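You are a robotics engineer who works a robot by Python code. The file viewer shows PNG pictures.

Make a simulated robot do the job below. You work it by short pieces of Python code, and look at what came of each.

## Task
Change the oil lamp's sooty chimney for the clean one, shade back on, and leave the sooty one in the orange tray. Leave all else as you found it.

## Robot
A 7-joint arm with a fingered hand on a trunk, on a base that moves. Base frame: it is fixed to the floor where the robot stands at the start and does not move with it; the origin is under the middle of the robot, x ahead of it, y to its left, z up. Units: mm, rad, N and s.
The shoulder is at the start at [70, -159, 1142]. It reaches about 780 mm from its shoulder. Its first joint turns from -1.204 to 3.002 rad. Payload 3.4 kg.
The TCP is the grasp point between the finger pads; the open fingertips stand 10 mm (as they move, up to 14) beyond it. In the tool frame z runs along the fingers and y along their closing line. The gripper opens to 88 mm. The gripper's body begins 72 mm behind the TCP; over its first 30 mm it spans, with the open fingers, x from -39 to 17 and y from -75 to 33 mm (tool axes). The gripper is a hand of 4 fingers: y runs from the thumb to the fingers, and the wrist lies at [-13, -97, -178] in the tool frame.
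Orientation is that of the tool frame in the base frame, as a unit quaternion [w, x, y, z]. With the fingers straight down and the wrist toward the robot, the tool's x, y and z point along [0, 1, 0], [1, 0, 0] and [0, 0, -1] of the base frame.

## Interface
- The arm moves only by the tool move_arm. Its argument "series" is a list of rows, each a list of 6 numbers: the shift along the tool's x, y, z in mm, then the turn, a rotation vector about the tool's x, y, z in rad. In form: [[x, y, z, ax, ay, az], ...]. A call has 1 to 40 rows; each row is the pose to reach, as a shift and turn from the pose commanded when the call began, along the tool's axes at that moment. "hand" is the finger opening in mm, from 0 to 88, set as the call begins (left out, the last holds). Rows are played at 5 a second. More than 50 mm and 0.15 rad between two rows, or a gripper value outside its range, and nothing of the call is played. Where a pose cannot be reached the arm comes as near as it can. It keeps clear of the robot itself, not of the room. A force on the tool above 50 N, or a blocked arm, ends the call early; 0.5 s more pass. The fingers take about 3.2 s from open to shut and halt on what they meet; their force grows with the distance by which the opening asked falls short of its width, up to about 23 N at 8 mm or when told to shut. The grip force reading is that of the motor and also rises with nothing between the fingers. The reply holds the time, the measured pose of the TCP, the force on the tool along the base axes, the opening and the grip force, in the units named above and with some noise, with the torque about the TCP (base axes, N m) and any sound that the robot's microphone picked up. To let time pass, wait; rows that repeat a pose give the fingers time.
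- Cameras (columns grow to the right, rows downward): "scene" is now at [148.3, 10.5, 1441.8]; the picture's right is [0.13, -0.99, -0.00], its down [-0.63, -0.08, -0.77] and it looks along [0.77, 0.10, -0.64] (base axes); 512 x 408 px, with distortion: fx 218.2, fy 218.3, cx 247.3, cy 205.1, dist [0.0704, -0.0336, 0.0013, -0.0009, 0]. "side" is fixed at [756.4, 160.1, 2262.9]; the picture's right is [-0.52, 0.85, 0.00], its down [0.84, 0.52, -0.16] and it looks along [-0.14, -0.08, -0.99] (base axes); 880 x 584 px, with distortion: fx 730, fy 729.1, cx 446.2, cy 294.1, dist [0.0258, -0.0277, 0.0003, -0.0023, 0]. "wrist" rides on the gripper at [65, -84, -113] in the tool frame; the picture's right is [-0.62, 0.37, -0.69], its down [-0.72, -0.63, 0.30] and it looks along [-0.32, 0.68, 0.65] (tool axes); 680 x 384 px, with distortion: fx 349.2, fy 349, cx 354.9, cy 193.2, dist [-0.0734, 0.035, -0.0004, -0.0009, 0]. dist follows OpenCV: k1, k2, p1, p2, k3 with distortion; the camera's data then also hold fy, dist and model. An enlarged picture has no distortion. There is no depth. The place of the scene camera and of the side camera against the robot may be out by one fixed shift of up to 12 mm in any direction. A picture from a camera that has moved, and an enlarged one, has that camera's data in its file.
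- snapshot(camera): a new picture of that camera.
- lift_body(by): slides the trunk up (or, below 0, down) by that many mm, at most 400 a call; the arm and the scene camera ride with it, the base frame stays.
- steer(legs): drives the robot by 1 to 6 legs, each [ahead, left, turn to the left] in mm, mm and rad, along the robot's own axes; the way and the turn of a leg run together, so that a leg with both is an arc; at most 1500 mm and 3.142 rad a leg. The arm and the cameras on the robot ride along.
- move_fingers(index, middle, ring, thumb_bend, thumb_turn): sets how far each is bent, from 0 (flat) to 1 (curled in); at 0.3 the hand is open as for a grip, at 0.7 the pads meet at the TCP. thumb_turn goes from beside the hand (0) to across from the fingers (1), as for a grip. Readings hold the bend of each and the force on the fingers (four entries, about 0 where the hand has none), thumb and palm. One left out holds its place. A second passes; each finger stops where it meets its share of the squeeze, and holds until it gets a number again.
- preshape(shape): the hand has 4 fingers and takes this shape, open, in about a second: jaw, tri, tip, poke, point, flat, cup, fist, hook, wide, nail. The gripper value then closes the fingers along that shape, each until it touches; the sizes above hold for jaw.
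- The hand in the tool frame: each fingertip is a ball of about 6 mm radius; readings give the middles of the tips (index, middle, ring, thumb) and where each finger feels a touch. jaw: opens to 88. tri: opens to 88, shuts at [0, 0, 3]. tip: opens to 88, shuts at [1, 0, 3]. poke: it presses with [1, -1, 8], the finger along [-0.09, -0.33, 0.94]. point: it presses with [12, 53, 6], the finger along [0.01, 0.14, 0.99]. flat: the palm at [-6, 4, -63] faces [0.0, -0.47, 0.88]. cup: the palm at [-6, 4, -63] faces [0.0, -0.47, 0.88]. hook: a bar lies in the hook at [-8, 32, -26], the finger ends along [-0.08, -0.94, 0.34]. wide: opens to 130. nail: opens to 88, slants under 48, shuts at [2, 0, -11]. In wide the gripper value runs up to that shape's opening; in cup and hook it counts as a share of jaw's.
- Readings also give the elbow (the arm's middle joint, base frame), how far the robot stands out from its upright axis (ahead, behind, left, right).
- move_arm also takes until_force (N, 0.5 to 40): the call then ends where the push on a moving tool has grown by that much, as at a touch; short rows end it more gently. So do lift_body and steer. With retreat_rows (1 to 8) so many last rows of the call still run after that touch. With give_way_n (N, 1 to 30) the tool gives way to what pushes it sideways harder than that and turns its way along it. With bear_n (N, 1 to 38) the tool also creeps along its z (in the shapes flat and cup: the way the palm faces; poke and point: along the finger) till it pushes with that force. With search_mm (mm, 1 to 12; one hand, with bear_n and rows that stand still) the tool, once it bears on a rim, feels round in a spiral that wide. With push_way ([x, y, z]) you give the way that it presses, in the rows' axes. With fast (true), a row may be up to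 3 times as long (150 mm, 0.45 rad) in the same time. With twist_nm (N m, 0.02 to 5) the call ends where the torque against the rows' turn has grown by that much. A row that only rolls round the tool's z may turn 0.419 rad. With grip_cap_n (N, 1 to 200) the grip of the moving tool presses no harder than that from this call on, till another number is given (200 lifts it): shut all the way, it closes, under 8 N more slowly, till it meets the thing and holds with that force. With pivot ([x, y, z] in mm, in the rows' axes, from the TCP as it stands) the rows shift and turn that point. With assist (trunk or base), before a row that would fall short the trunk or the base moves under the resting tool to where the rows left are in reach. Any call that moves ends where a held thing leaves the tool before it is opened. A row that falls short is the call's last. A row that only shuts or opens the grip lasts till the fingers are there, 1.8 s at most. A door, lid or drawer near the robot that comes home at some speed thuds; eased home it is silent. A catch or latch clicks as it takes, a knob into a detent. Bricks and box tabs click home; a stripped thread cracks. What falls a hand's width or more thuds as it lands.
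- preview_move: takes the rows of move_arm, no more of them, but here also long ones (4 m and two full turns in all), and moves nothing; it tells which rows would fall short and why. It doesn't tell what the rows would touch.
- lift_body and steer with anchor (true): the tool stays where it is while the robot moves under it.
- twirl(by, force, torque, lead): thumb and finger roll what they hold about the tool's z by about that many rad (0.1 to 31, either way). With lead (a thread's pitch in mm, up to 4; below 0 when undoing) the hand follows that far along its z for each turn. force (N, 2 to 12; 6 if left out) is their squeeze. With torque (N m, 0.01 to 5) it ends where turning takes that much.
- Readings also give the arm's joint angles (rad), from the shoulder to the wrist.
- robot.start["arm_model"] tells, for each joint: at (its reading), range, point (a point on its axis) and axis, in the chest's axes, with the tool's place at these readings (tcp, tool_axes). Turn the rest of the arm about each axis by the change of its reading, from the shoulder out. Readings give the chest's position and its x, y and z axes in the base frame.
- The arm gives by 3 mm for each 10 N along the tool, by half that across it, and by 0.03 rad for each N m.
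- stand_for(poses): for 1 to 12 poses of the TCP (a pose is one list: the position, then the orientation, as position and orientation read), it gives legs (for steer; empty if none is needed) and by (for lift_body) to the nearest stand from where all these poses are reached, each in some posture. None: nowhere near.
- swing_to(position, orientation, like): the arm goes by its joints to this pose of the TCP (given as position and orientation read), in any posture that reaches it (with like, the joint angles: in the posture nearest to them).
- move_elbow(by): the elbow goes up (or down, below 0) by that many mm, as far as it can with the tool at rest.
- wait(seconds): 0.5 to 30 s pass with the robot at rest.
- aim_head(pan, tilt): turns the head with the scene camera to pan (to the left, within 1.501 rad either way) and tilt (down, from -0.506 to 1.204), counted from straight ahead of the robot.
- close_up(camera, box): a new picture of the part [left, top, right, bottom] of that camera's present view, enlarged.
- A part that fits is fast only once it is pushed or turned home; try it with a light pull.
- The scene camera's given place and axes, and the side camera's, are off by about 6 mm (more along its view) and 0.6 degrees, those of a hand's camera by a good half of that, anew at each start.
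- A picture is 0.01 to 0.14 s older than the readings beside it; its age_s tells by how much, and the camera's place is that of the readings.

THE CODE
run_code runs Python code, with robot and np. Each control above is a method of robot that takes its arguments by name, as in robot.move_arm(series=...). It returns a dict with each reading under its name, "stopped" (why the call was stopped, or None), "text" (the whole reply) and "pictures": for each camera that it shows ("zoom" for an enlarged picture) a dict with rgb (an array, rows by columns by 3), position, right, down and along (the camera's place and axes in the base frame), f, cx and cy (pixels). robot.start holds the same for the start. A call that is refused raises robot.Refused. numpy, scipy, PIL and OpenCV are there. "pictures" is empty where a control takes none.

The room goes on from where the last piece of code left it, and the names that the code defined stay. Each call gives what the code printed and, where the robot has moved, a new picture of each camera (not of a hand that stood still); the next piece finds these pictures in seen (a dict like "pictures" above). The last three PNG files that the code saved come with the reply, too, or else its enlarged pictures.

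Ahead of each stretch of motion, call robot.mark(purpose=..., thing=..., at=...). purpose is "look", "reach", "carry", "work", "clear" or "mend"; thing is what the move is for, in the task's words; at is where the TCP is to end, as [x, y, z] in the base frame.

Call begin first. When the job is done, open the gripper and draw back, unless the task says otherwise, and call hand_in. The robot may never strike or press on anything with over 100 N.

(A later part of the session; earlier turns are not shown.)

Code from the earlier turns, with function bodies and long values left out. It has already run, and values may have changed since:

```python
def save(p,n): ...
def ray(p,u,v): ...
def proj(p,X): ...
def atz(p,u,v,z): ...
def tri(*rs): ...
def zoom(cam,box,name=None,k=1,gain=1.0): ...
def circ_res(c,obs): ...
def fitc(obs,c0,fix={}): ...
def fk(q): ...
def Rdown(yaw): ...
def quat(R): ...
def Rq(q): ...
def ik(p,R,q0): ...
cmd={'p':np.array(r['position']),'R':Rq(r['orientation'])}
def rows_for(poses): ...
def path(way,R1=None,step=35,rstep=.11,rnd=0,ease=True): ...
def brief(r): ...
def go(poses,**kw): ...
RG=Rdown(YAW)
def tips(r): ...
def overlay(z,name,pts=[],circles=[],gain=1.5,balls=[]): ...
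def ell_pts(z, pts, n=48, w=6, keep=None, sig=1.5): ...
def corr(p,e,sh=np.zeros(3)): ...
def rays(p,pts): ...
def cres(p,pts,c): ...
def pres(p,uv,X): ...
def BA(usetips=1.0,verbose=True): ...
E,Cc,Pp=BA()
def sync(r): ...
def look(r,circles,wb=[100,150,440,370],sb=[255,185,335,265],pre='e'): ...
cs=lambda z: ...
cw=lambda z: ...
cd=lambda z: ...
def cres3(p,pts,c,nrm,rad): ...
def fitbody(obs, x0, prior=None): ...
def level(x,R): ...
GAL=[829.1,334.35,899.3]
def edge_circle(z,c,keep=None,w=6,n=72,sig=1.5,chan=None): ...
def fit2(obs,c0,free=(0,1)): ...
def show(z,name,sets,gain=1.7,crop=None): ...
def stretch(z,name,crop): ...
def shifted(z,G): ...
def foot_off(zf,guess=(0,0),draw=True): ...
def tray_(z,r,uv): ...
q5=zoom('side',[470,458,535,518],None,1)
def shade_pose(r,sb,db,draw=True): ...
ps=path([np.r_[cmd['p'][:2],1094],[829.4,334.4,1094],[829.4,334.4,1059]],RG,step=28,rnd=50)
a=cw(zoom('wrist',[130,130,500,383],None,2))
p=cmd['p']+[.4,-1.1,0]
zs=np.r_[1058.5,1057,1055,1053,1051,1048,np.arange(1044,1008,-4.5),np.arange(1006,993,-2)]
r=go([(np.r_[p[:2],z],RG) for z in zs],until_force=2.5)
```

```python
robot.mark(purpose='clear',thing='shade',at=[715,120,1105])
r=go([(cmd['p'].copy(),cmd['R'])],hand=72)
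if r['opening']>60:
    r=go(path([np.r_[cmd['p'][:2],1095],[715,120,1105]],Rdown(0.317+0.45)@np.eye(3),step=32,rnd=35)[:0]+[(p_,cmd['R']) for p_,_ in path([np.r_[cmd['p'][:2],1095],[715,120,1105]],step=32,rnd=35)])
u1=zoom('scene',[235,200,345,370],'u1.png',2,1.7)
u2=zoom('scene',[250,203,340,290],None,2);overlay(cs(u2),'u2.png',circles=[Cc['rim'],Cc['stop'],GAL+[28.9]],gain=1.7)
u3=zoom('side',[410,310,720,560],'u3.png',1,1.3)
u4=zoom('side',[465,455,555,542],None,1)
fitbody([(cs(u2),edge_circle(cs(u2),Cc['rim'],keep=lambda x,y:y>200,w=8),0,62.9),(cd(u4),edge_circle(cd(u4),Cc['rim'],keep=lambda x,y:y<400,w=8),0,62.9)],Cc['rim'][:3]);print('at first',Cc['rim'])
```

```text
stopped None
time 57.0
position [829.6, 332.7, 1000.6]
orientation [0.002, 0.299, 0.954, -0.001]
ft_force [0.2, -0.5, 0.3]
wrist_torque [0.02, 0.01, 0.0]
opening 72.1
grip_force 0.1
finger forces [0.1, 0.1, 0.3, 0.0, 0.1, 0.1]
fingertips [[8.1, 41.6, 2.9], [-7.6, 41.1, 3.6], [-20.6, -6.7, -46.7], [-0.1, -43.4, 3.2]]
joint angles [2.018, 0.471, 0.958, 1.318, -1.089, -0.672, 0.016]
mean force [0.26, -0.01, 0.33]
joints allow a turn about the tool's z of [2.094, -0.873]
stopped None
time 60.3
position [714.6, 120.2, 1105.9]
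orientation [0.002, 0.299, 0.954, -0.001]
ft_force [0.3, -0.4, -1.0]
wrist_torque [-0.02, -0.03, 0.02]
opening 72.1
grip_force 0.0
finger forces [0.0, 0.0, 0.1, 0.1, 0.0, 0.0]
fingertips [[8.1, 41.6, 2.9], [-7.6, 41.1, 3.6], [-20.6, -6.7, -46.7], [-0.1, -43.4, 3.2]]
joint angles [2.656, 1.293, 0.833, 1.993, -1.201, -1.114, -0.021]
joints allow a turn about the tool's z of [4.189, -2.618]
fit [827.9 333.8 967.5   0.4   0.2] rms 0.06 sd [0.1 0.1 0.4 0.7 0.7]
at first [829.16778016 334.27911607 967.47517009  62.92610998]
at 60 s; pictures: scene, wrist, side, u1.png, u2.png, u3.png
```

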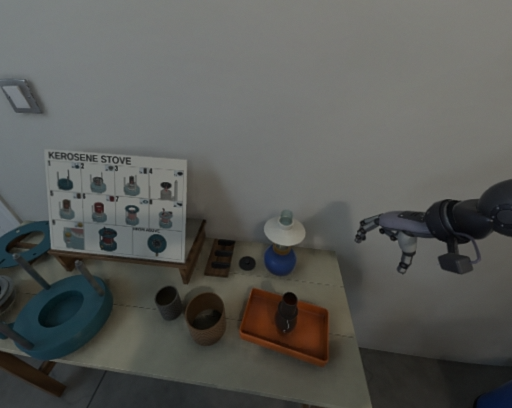

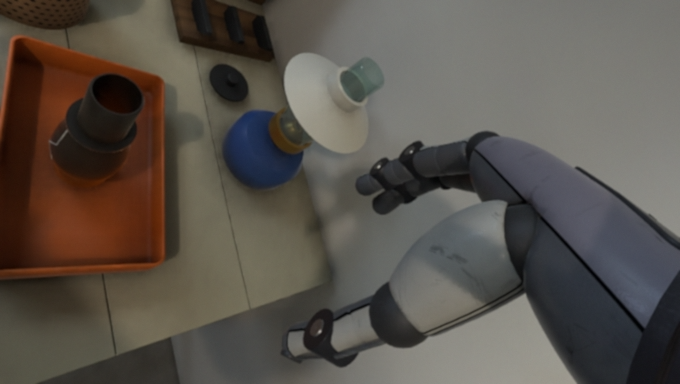

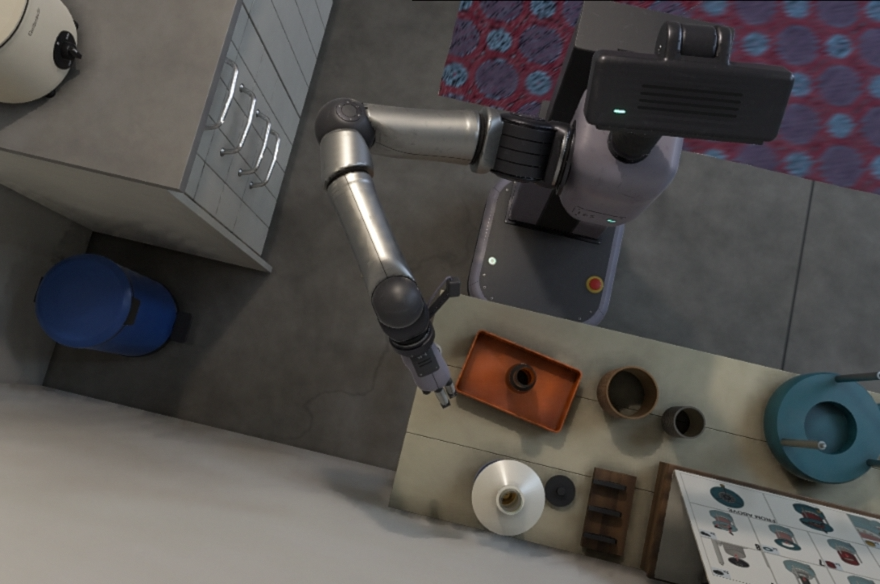

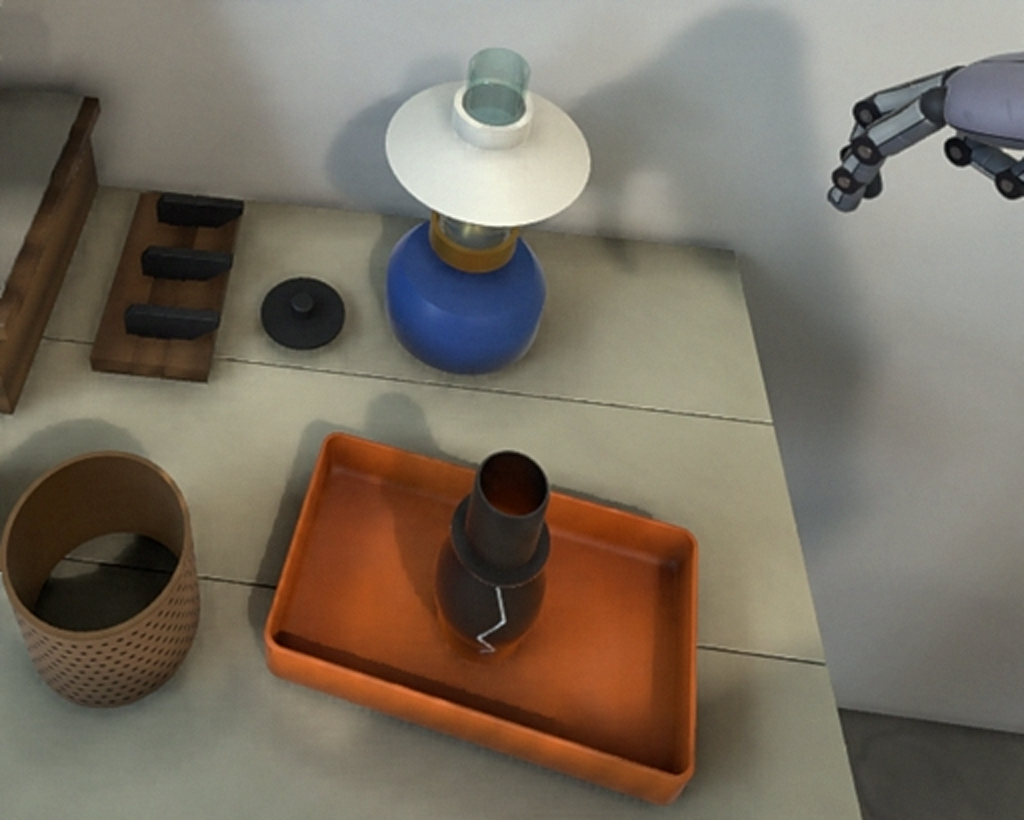

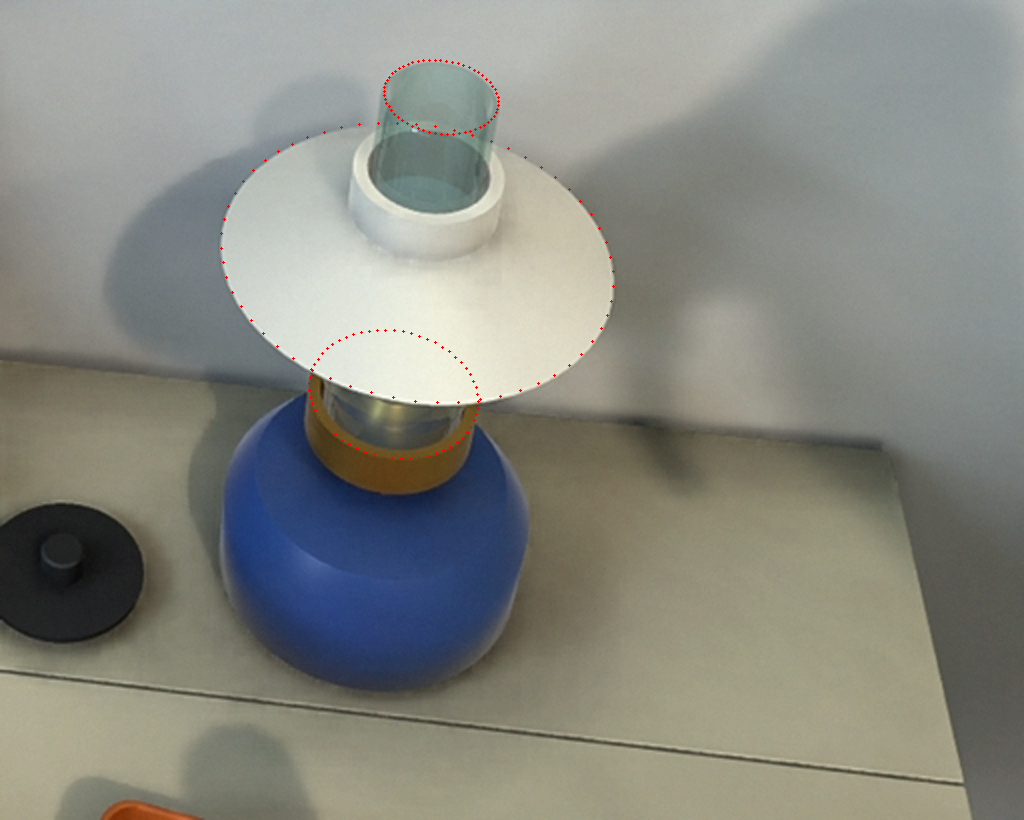

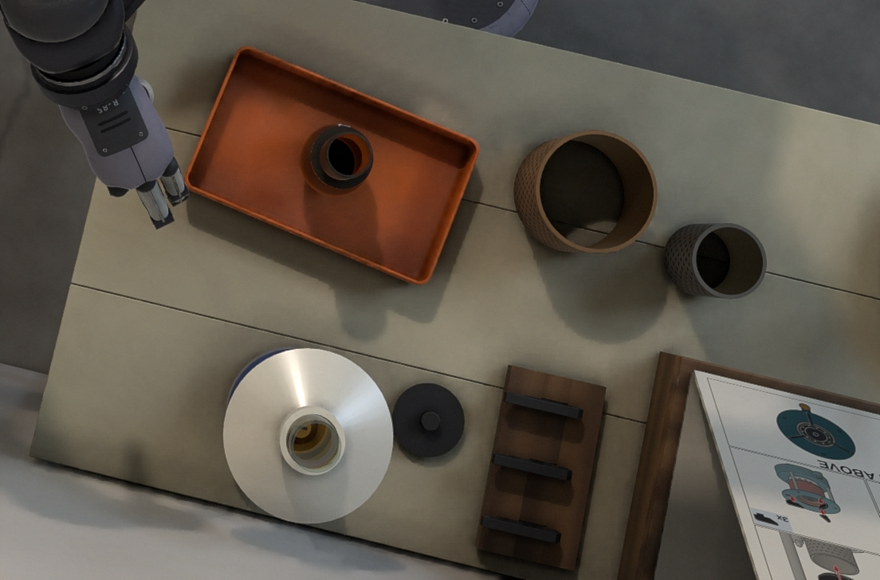

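Request:
hand_in()

```text
Handed in.
```

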